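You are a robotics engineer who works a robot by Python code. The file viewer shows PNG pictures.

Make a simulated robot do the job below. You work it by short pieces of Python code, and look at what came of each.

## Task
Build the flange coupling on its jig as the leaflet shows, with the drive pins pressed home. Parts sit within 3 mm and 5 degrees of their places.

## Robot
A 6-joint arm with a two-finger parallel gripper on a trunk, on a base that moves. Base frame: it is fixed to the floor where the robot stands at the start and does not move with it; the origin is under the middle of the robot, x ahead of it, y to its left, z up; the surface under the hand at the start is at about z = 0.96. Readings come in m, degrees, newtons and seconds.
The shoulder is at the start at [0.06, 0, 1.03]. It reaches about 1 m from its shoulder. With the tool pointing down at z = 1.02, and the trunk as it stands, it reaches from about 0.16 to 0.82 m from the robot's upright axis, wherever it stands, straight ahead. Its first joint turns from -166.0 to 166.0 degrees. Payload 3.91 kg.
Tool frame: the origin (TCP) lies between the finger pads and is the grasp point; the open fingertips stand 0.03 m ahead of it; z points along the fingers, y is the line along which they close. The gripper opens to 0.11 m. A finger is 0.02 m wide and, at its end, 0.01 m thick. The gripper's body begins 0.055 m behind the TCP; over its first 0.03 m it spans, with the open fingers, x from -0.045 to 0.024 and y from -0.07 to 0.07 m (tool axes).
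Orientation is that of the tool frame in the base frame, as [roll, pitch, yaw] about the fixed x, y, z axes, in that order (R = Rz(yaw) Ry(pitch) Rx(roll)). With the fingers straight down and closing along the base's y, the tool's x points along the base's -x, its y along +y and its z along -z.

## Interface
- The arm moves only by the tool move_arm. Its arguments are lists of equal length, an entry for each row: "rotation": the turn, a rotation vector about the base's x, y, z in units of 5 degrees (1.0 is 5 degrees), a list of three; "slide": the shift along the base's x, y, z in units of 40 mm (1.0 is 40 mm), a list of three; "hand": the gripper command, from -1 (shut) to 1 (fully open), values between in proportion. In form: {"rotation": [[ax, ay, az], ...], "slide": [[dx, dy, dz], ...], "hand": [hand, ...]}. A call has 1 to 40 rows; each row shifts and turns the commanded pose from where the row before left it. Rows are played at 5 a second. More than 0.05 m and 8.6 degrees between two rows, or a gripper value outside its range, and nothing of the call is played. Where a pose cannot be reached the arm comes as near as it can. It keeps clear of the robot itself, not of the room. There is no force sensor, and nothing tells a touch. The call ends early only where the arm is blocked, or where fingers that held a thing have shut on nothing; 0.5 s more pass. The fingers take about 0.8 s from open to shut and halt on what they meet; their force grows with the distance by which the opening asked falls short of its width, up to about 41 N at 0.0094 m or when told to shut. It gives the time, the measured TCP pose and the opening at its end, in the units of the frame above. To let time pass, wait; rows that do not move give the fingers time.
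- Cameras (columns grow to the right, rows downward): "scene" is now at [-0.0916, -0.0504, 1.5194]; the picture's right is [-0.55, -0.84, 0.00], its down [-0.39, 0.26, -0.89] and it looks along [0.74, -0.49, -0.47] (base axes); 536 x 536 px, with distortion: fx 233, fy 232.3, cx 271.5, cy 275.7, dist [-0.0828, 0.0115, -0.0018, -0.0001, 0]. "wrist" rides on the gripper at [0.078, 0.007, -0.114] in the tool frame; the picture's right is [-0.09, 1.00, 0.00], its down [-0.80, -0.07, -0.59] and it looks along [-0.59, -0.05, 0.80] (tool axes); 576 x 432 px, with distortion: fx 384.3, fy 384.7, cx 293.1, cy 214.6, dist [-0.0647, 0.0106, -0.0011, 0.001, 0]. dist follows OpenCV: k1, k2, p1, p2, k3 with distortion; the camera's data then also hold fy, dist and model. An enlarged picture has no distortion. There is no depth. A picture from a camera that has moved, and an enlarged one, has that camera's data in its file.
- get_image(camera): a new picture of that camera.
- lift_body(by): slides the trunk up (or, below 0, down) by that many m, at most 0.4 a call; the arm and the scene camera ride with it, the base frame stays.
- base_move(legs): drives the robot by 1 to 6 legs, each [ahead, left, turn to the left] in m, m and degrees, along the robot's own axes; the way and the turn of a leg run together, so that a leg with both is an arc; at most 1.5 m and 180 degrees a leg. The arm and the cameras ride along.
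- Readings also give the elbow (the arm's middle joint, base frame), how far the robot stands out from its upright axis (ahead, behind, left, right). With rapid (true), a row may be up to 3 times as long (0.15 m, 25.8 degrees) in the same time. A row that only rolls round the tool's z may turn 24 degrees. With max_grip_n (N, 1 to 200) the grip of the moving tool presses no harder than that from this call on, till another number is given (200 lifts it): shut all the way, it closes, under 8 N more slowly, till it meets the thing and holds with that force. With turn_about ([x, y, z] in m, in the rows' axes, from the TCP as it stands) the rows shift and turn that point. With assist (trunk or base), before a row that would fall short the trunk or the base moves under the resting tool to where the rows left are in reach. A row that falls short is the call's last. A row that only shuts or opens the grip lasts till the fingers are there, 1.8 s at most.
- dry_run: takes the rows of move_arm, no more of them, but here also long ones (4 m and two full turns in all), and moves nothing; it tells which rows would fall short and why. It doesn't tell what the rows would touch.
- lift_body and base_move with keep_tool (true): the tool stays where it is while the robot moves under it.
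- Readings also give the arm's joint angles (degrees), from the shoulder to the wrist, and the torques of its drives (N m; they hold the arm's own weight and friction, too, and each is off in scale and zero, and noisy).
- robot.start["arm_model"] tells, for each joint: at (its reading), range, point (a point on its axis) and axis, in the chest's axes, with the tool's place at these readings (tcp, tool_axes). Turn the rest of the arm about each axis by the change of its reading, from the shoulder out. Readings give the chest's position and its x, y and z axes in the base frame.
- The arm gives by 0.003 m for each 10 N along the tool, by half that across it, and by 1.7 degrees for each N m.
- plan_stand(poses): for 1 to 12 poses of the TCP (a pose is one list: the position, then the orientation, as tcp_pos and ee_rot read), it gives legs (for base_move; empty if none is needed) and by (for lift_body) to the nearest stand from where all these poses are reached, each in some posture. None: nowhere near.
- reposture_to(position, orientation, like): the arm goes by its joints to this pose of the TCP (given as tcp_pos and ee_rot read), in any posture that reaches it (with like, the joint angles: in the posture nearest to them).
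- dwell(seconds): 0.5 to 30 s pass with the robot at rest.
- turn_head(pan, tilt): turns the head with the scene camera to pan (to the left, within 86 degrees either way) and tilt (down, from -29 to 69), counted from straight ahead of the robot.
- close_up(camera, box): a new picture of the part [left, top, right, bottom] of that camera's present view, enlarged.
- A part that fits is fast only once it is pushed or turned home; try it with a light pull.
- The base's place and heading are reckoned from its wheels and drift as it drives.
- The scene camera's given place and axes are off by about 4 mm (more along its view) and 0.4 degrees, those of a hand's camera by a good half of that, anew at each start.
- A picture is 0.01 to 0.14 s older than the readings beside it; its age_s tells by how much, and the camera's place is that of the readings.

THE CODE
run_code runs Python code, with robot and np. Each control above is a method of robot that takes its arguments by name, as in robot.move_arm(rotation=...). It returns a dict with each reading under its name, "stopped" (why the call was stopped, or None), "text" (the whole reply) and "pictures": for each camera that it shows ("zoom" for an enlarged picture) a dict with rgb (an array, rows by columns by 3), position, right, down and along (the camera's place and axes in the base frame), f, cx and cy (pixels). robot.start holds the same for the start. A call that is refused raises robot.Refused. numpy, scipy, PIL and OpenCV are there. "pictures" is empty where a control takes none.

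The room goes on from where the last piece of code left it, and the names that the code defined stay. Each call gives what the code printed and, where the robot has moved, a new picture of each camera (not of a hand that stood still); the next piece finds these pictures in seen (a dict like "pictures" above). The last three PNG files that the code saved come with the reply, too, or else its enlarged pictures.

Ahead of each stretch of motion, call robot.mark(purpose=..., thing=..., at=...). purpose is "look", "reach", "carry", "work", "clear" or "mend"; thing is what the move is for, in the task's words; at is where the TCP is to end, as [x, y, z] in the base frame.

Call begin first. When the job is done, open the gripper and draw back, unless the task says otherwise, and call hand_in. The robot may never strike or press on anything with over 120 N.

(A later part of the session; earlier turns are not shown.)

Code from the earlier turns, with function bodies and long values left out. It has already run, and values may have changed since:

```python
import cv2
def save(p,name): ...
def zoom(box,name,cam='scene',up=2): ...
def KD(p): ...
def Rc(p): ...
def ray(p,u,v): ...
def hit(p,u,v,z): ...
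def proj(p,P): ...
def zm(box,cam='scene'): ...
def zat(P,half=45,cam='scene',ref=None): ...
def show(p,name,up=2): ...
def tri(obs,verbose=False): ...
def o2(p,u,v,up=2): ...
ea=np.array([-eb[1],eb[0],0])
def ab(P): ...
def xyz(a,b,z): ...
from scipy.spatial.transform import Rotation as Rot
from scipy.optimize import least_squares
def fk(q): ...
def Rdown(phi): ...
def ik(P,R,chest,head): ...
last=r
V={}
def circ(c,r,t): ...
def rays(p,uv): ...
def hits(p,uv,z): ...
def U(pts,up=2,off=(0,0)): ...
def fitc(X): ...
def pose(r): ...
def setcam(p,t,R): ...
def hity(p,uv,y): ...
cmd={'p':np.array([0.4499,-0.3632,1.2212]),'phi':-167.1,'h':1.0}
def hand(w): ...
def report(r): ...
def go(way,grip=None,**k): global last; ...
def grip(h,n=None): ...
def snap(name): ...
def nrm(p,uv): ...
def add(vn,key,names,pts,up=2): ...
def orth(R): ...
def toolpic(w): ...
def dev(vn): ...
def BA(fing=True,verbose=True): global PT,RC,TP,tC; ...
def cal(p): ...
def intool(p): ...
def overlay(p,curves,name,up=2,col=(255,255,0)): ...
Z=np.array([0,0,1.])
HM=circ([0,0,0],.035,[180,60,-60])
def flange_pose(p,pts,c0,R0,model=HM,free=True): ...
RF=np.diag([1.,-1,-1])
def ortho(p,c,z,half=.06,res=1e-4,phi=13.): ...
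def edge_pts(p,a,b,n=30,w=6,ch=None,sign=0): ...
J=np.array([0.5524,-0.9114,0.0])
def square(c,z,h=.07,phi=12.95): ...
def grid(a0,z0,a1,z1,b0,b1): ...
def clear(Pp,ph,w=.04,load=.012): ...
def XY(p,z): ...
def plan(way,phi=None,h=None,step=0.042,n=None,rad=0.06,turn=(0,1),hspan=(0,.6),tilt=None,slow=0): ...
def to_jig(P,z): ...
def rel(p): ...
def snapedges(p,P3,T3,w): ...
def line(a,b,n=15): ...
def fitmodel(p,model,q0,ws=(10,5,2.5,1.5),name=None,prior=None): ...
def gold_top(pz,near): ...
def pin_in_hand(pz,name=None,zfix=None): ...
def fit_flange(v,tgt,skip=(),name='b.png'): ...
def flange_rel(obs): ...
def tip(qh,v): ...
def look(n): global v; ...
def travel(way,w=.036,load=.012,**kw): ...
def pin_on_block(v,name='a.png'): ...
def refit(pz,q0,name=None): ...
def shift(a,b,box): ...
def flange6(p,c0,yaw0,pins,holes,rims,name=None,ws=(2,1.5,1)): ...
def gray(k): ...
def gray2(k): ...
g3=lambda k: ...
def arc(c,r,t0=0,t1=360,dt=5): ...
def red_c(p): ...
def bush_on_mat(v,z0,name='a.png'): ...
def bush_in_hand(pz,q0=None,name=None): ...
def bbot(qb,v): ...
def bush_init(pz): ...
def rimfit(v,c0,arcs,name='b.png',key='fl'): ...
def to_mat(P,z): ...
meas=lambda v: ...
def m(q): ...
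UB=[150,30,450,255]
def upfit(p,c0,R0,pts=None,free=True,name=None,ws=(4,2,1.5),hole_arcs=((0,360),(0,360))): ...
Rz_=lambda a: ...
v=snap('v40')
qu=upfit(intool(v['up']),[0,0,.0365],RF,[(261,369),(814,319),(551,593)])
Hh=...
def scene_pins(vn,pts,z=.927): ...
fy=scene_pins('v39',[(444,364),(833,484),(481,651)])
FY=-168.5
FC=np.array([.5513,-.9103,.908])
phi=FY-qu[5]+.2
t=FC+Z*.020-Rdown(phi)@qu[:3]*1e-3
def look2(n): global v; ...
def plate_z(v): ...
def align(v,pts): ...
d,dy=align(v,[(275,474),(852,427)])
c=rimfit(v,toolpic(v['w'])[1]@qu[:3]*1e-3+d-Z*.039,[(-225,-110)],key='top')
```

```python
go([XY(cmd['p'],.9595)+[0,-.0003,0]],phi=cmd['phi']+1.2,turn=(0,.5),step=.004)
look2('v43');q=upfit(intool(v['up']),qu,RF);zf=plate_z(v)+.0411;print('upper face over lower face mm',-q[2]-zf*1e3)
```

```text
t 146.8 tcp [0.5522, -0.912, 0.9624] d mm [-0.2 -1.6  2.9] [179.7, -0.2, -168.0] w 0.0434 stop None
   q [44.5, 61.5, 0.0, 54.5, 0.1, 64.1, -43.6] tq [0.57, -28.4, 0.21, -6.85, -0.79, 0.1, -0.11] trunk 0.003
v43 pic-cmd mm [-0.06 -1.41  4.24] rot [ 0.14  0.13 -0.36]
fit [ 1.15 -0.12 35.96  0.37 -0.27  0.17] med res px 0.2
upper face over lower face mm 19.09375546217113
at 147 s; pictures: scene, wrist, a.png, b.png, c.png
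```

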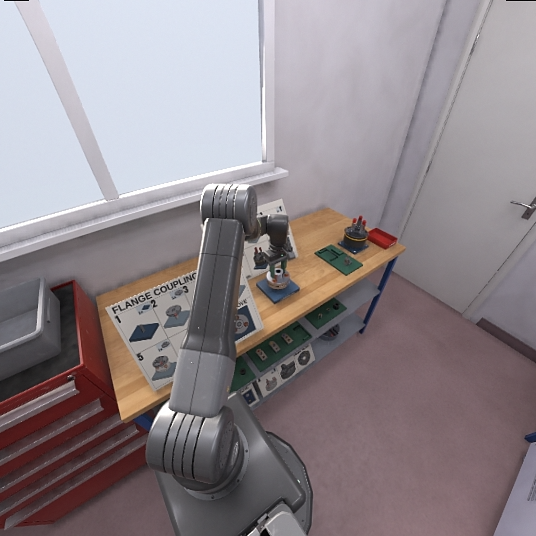

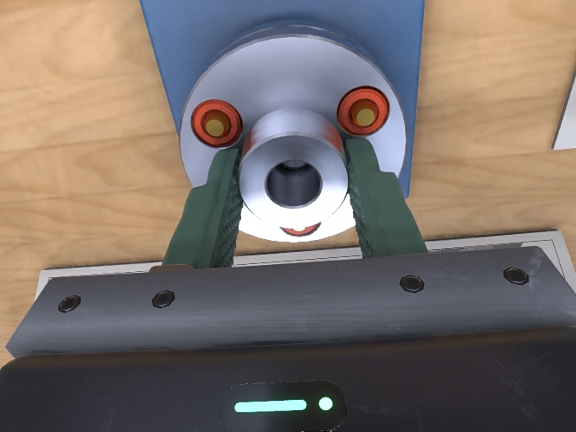

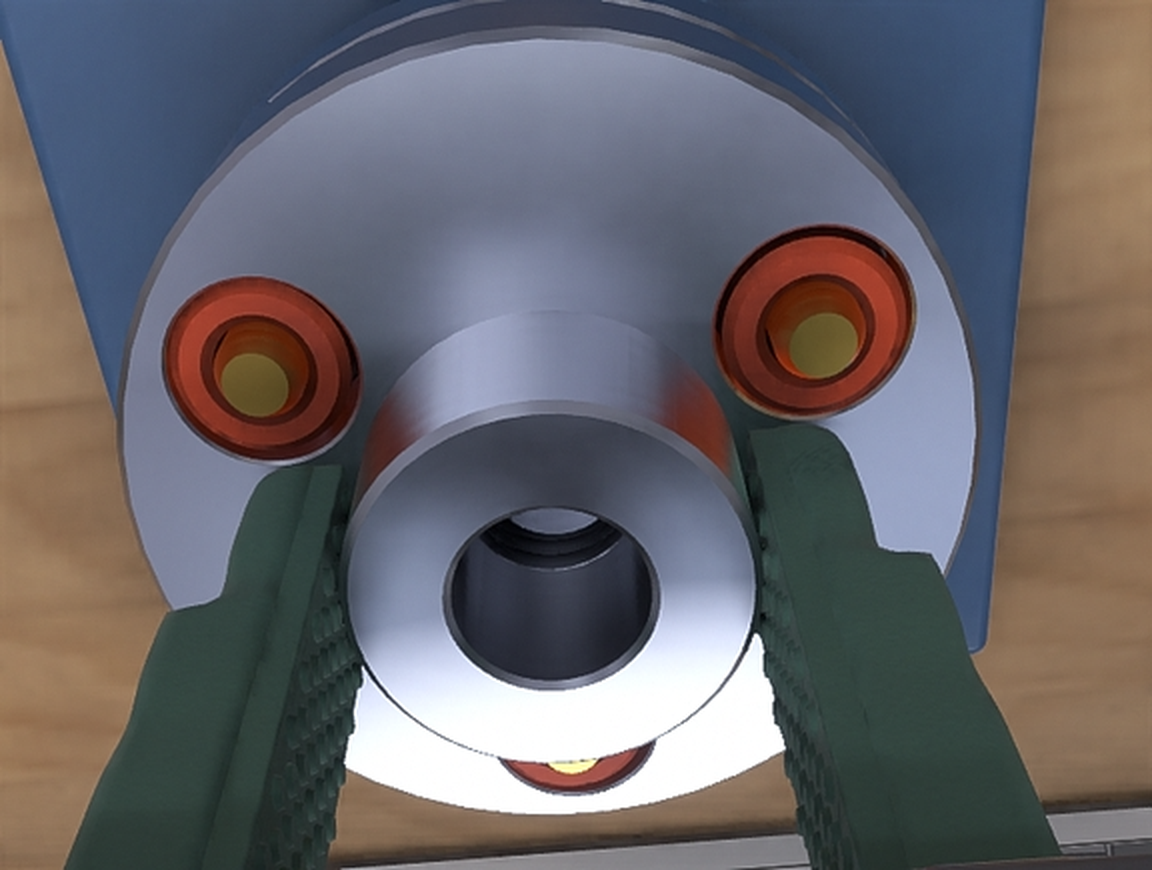

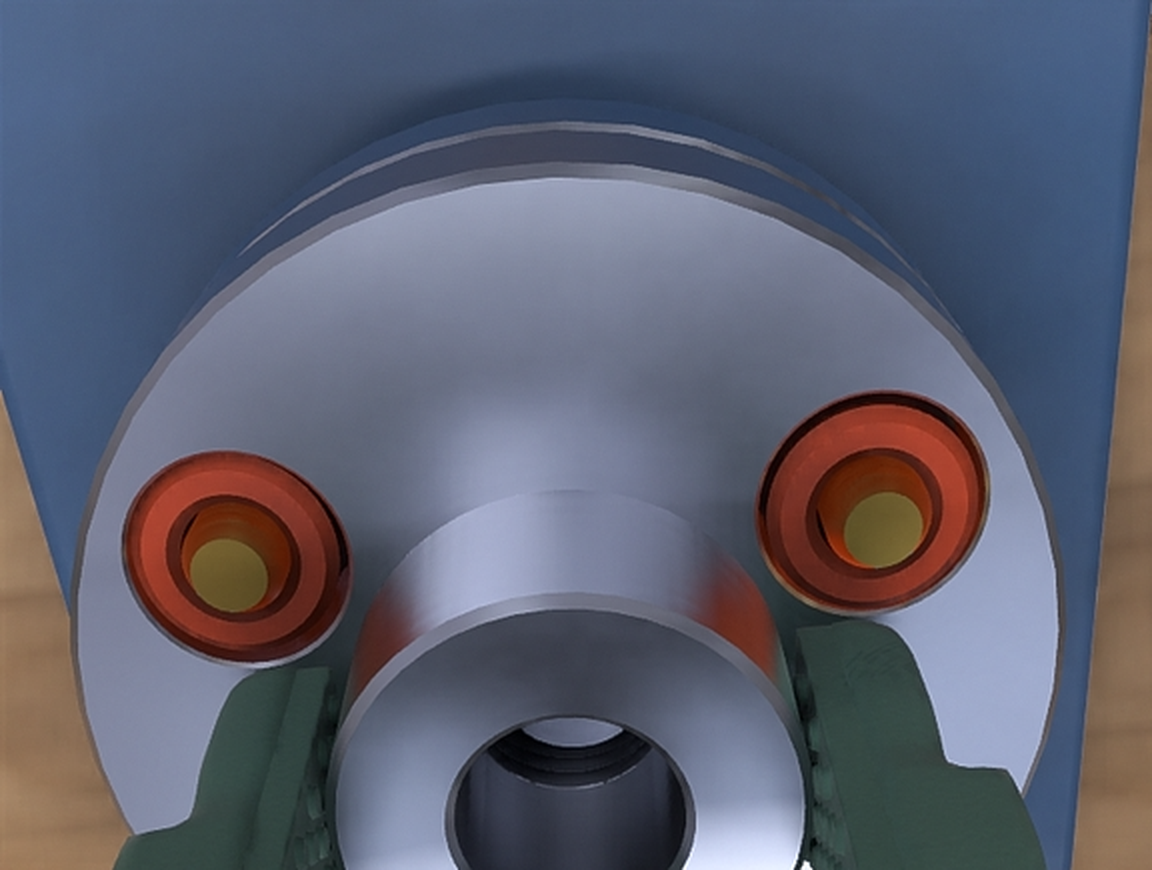

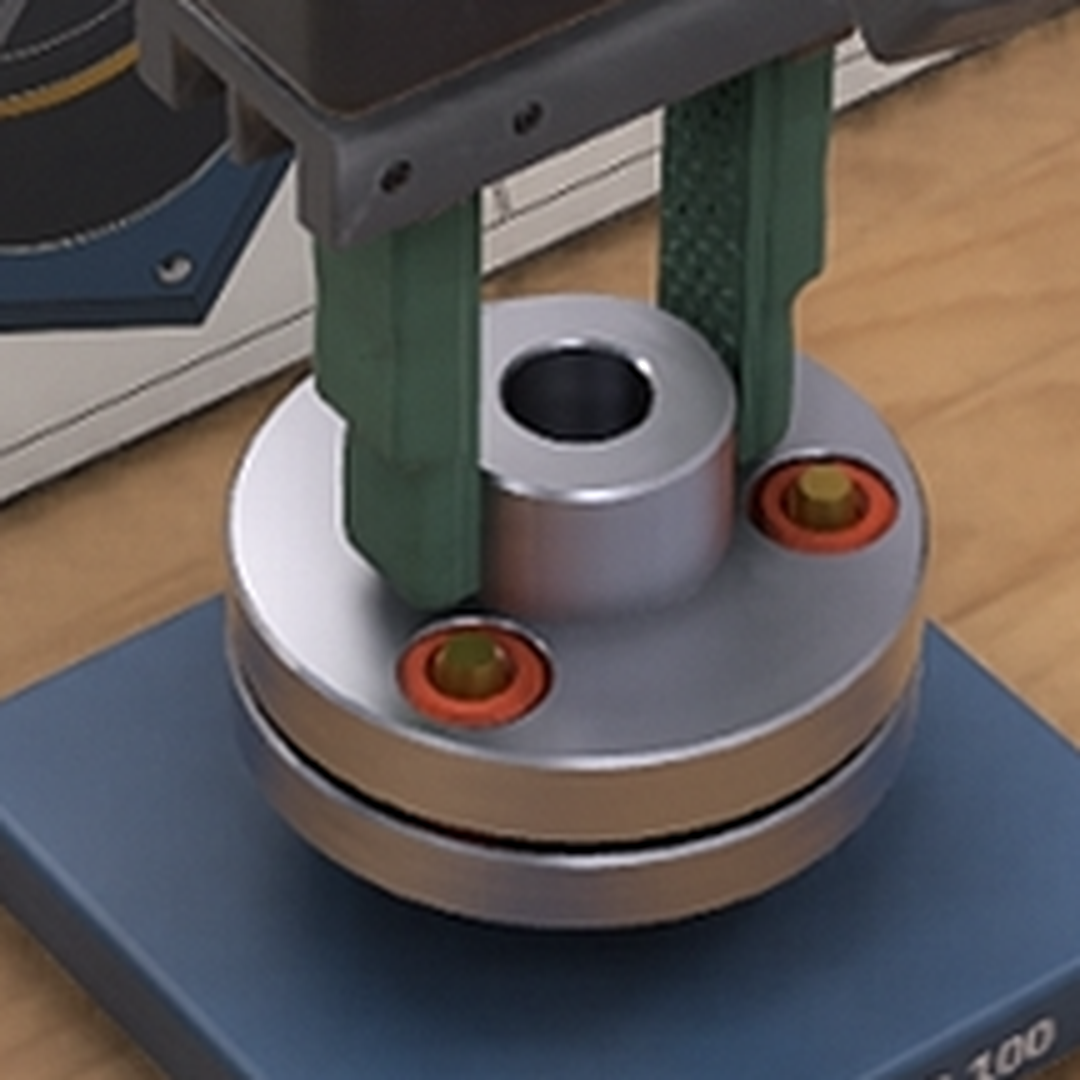

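```python
end=XY(cmd['p']-ea*.05,1.13)
robot.mark(purpose='clear',thing='upper flange',at=end.tolist())
go([cmd['p']+Z*.003],h=hand(.07),n=1);assert last['grip_width']>.06
travel([XY(cmd['p'],1.05),end],slow=.03,h=1.0,hspan=(.2,.8),w=.11)
v=snap('v44');v['sj']=zm([234,230,323,319]);show(v['sj']['rgb'][170:440,130:400],'c.png',4)
v['up']=zat(FC+Z*.02-cmd['p'],85,'wrist',rel(v['w']));show(v['up'],'a.png')
g=lambda k:cv2.cvtColor(V[k]['s']['rgb'],cv2.COLOR_RGB2GRAY)[180:420,90:420]
show(np.dstack([g('v3'),g('v44'),g('v44')]),'b.png',3)
```

```text
t 147.5 tcp [0.5518, -0.911, 0.9638] d mm [-0.6 -0.6  1.3] [179.7, 0.0, -167.5] w 0.0693 stop None
   q [44.5, 61.5, 0.0, 54.3, 0.1, 64.3, -44.1] tq [-0.3, -32.05, 0.06, -7.83, -0.99, 0.0, -0.04] trunk 0.003
rows 7 hand gap 0.088 at 3 forearm axis gap 0.117 at 0
t 149.4 tcp [0.5057, -0.9216, 1.1297] d mm [ 2.  -0.2 -0.3] [179.9, 0.2, -167.8] w 0.1098 stop None
   q [47.6, 47.0, 0.0, 53.9, 0.1, 79.0, -46.9] tq [-0.84, -28.23, 0.5, -9.25, -1.2, 0.11, 0.07] trunk 0.003
at 149 s; pictures: scene, wrist, c.png, a.png, b.png
```

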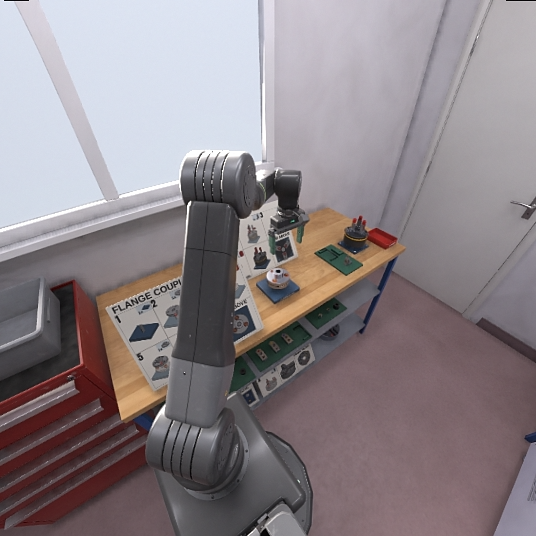

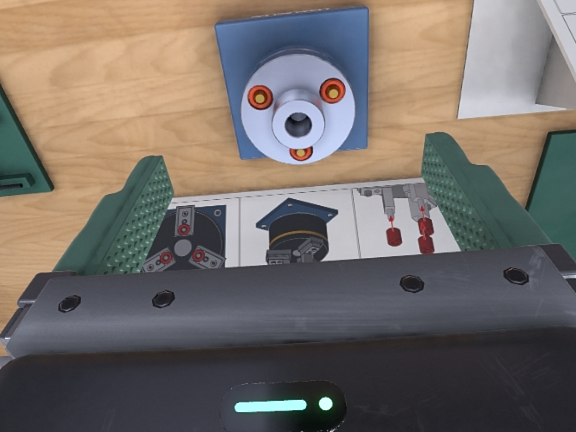

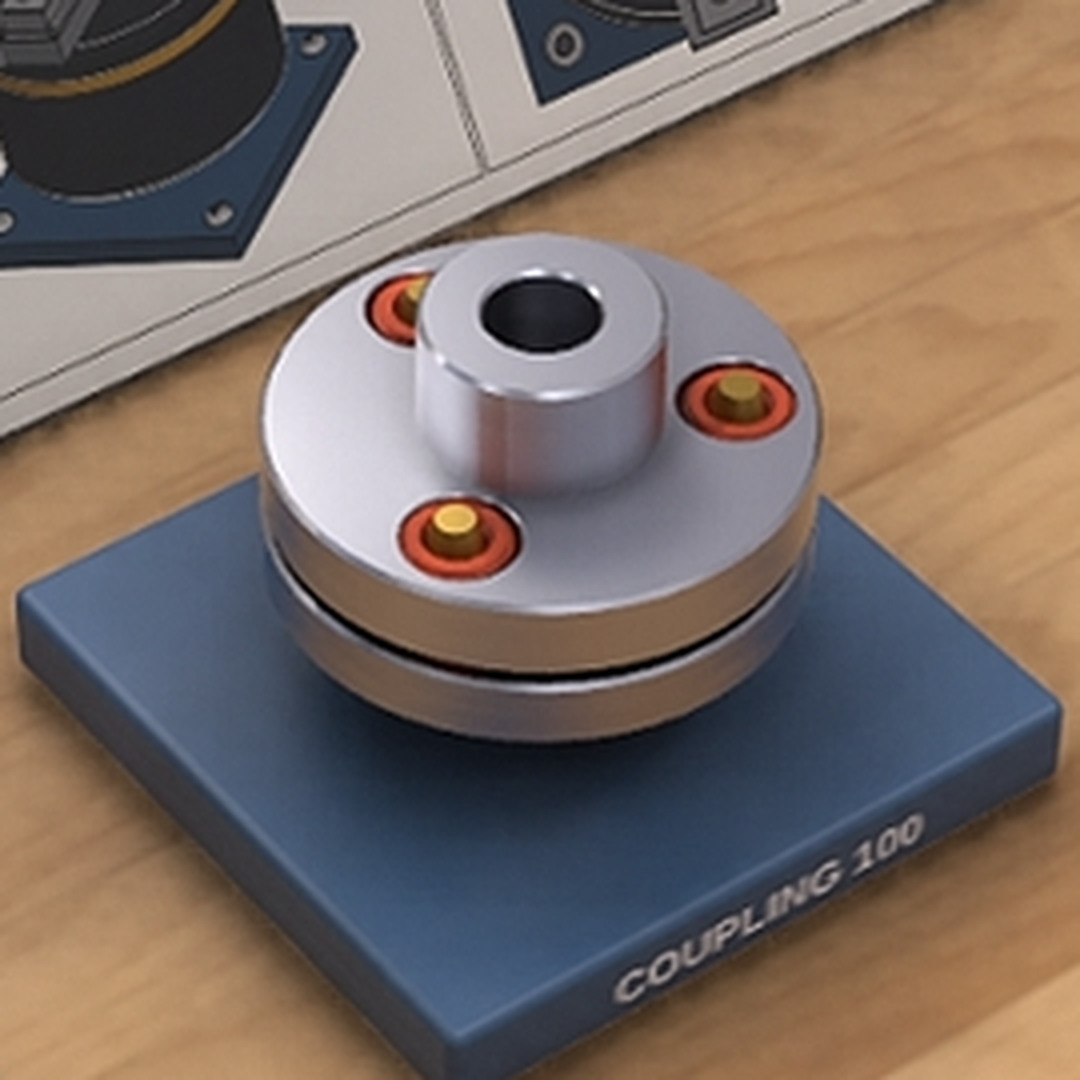

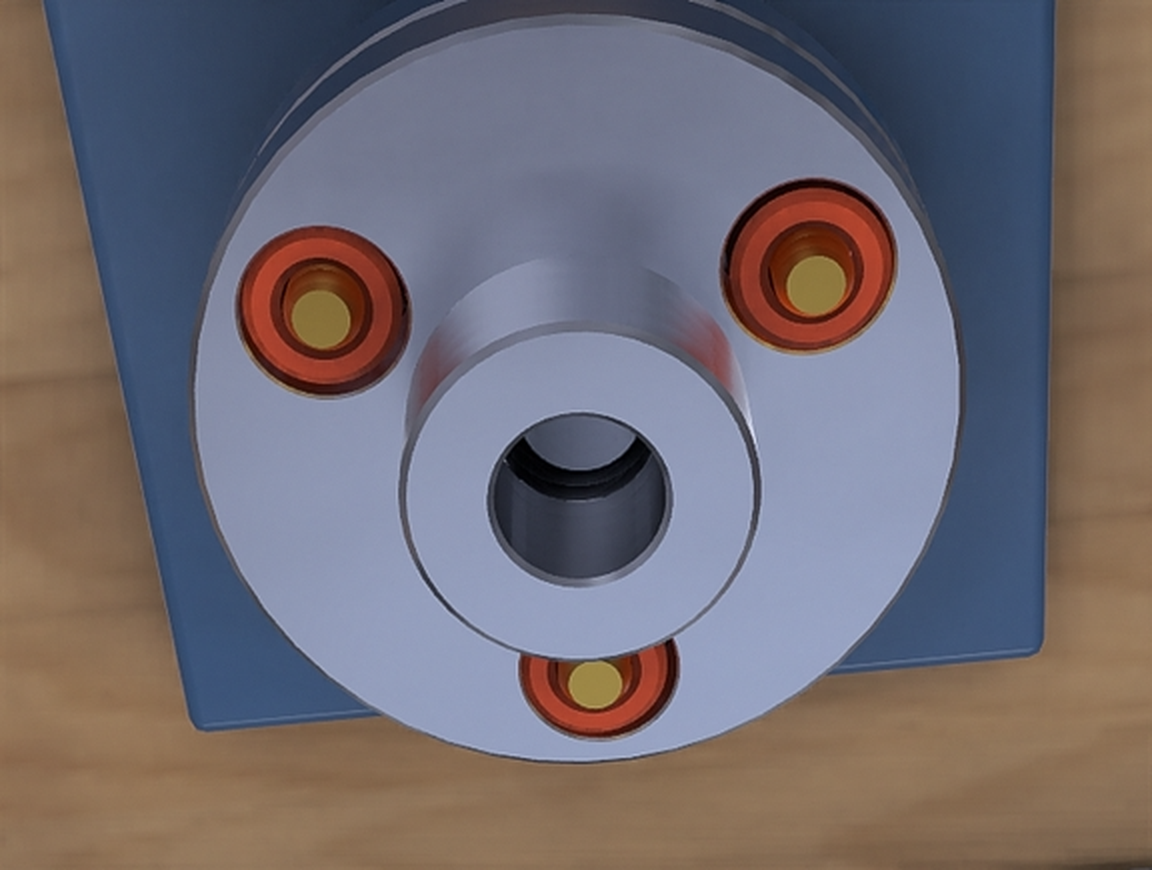

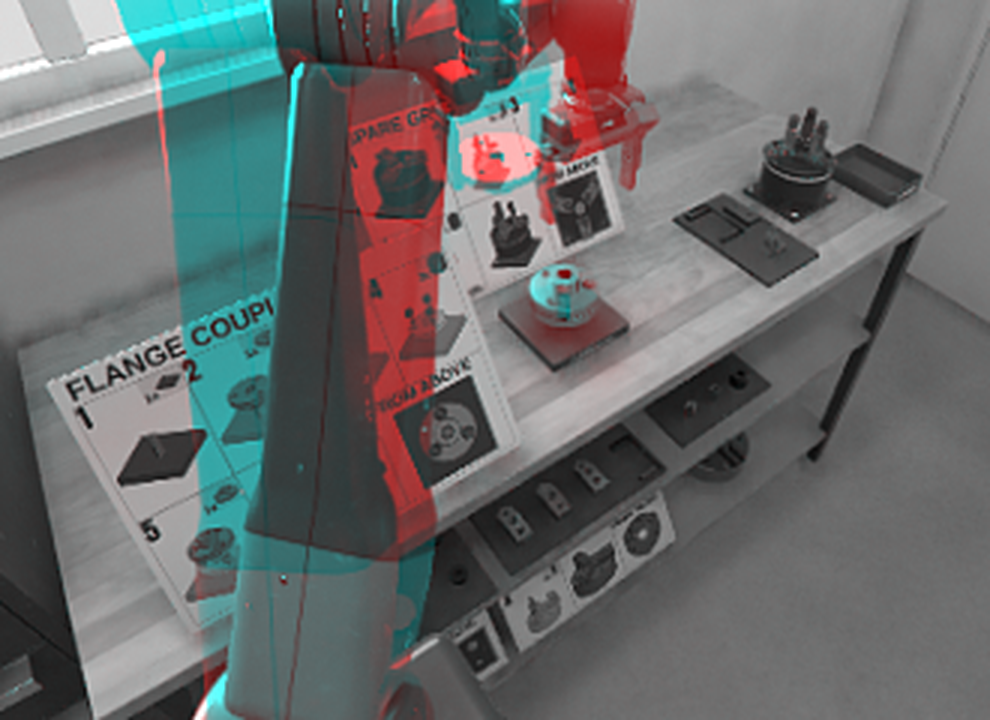

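```python
p=rel(v['up']);q=upfit(p,FC+Z*.019-cmd['p'],Rz_(-167.05),[(323,312),(809,266),(580,496)])
zf=plate_z(v)+.0411;sh=hits(p,U([(580,409)]),zf+.0134)[0];Pn=hits(p,U([(595,684),(321,319),(816,285)]),zf+.02305)
print('upper over lower',q[2]-zf*1e3,'offset from shaft',q[:2]-sh[:2]*1e3);print('pins off nominal mm',(Pn-circ(sh,.035,-167.05+np.array([180,60,-60])))[:,:2]*1e3)
```

```text
fit [  45.59   10.93 -202.26   -0.05    0.16   -0.35] med res px 0.21
upper over lower 19.50934044586492 offset from shaft [-0.2608 -0.5782]
pins off nominal mm [[ 0.2541 -1.2897]
 [-0.9842 -0.6031]
 [ 0.7892  0.3839]]
at 149 s; pictures: none, as the robot has not moved
```

Request:
hand_in()

```text
Handed in.
```

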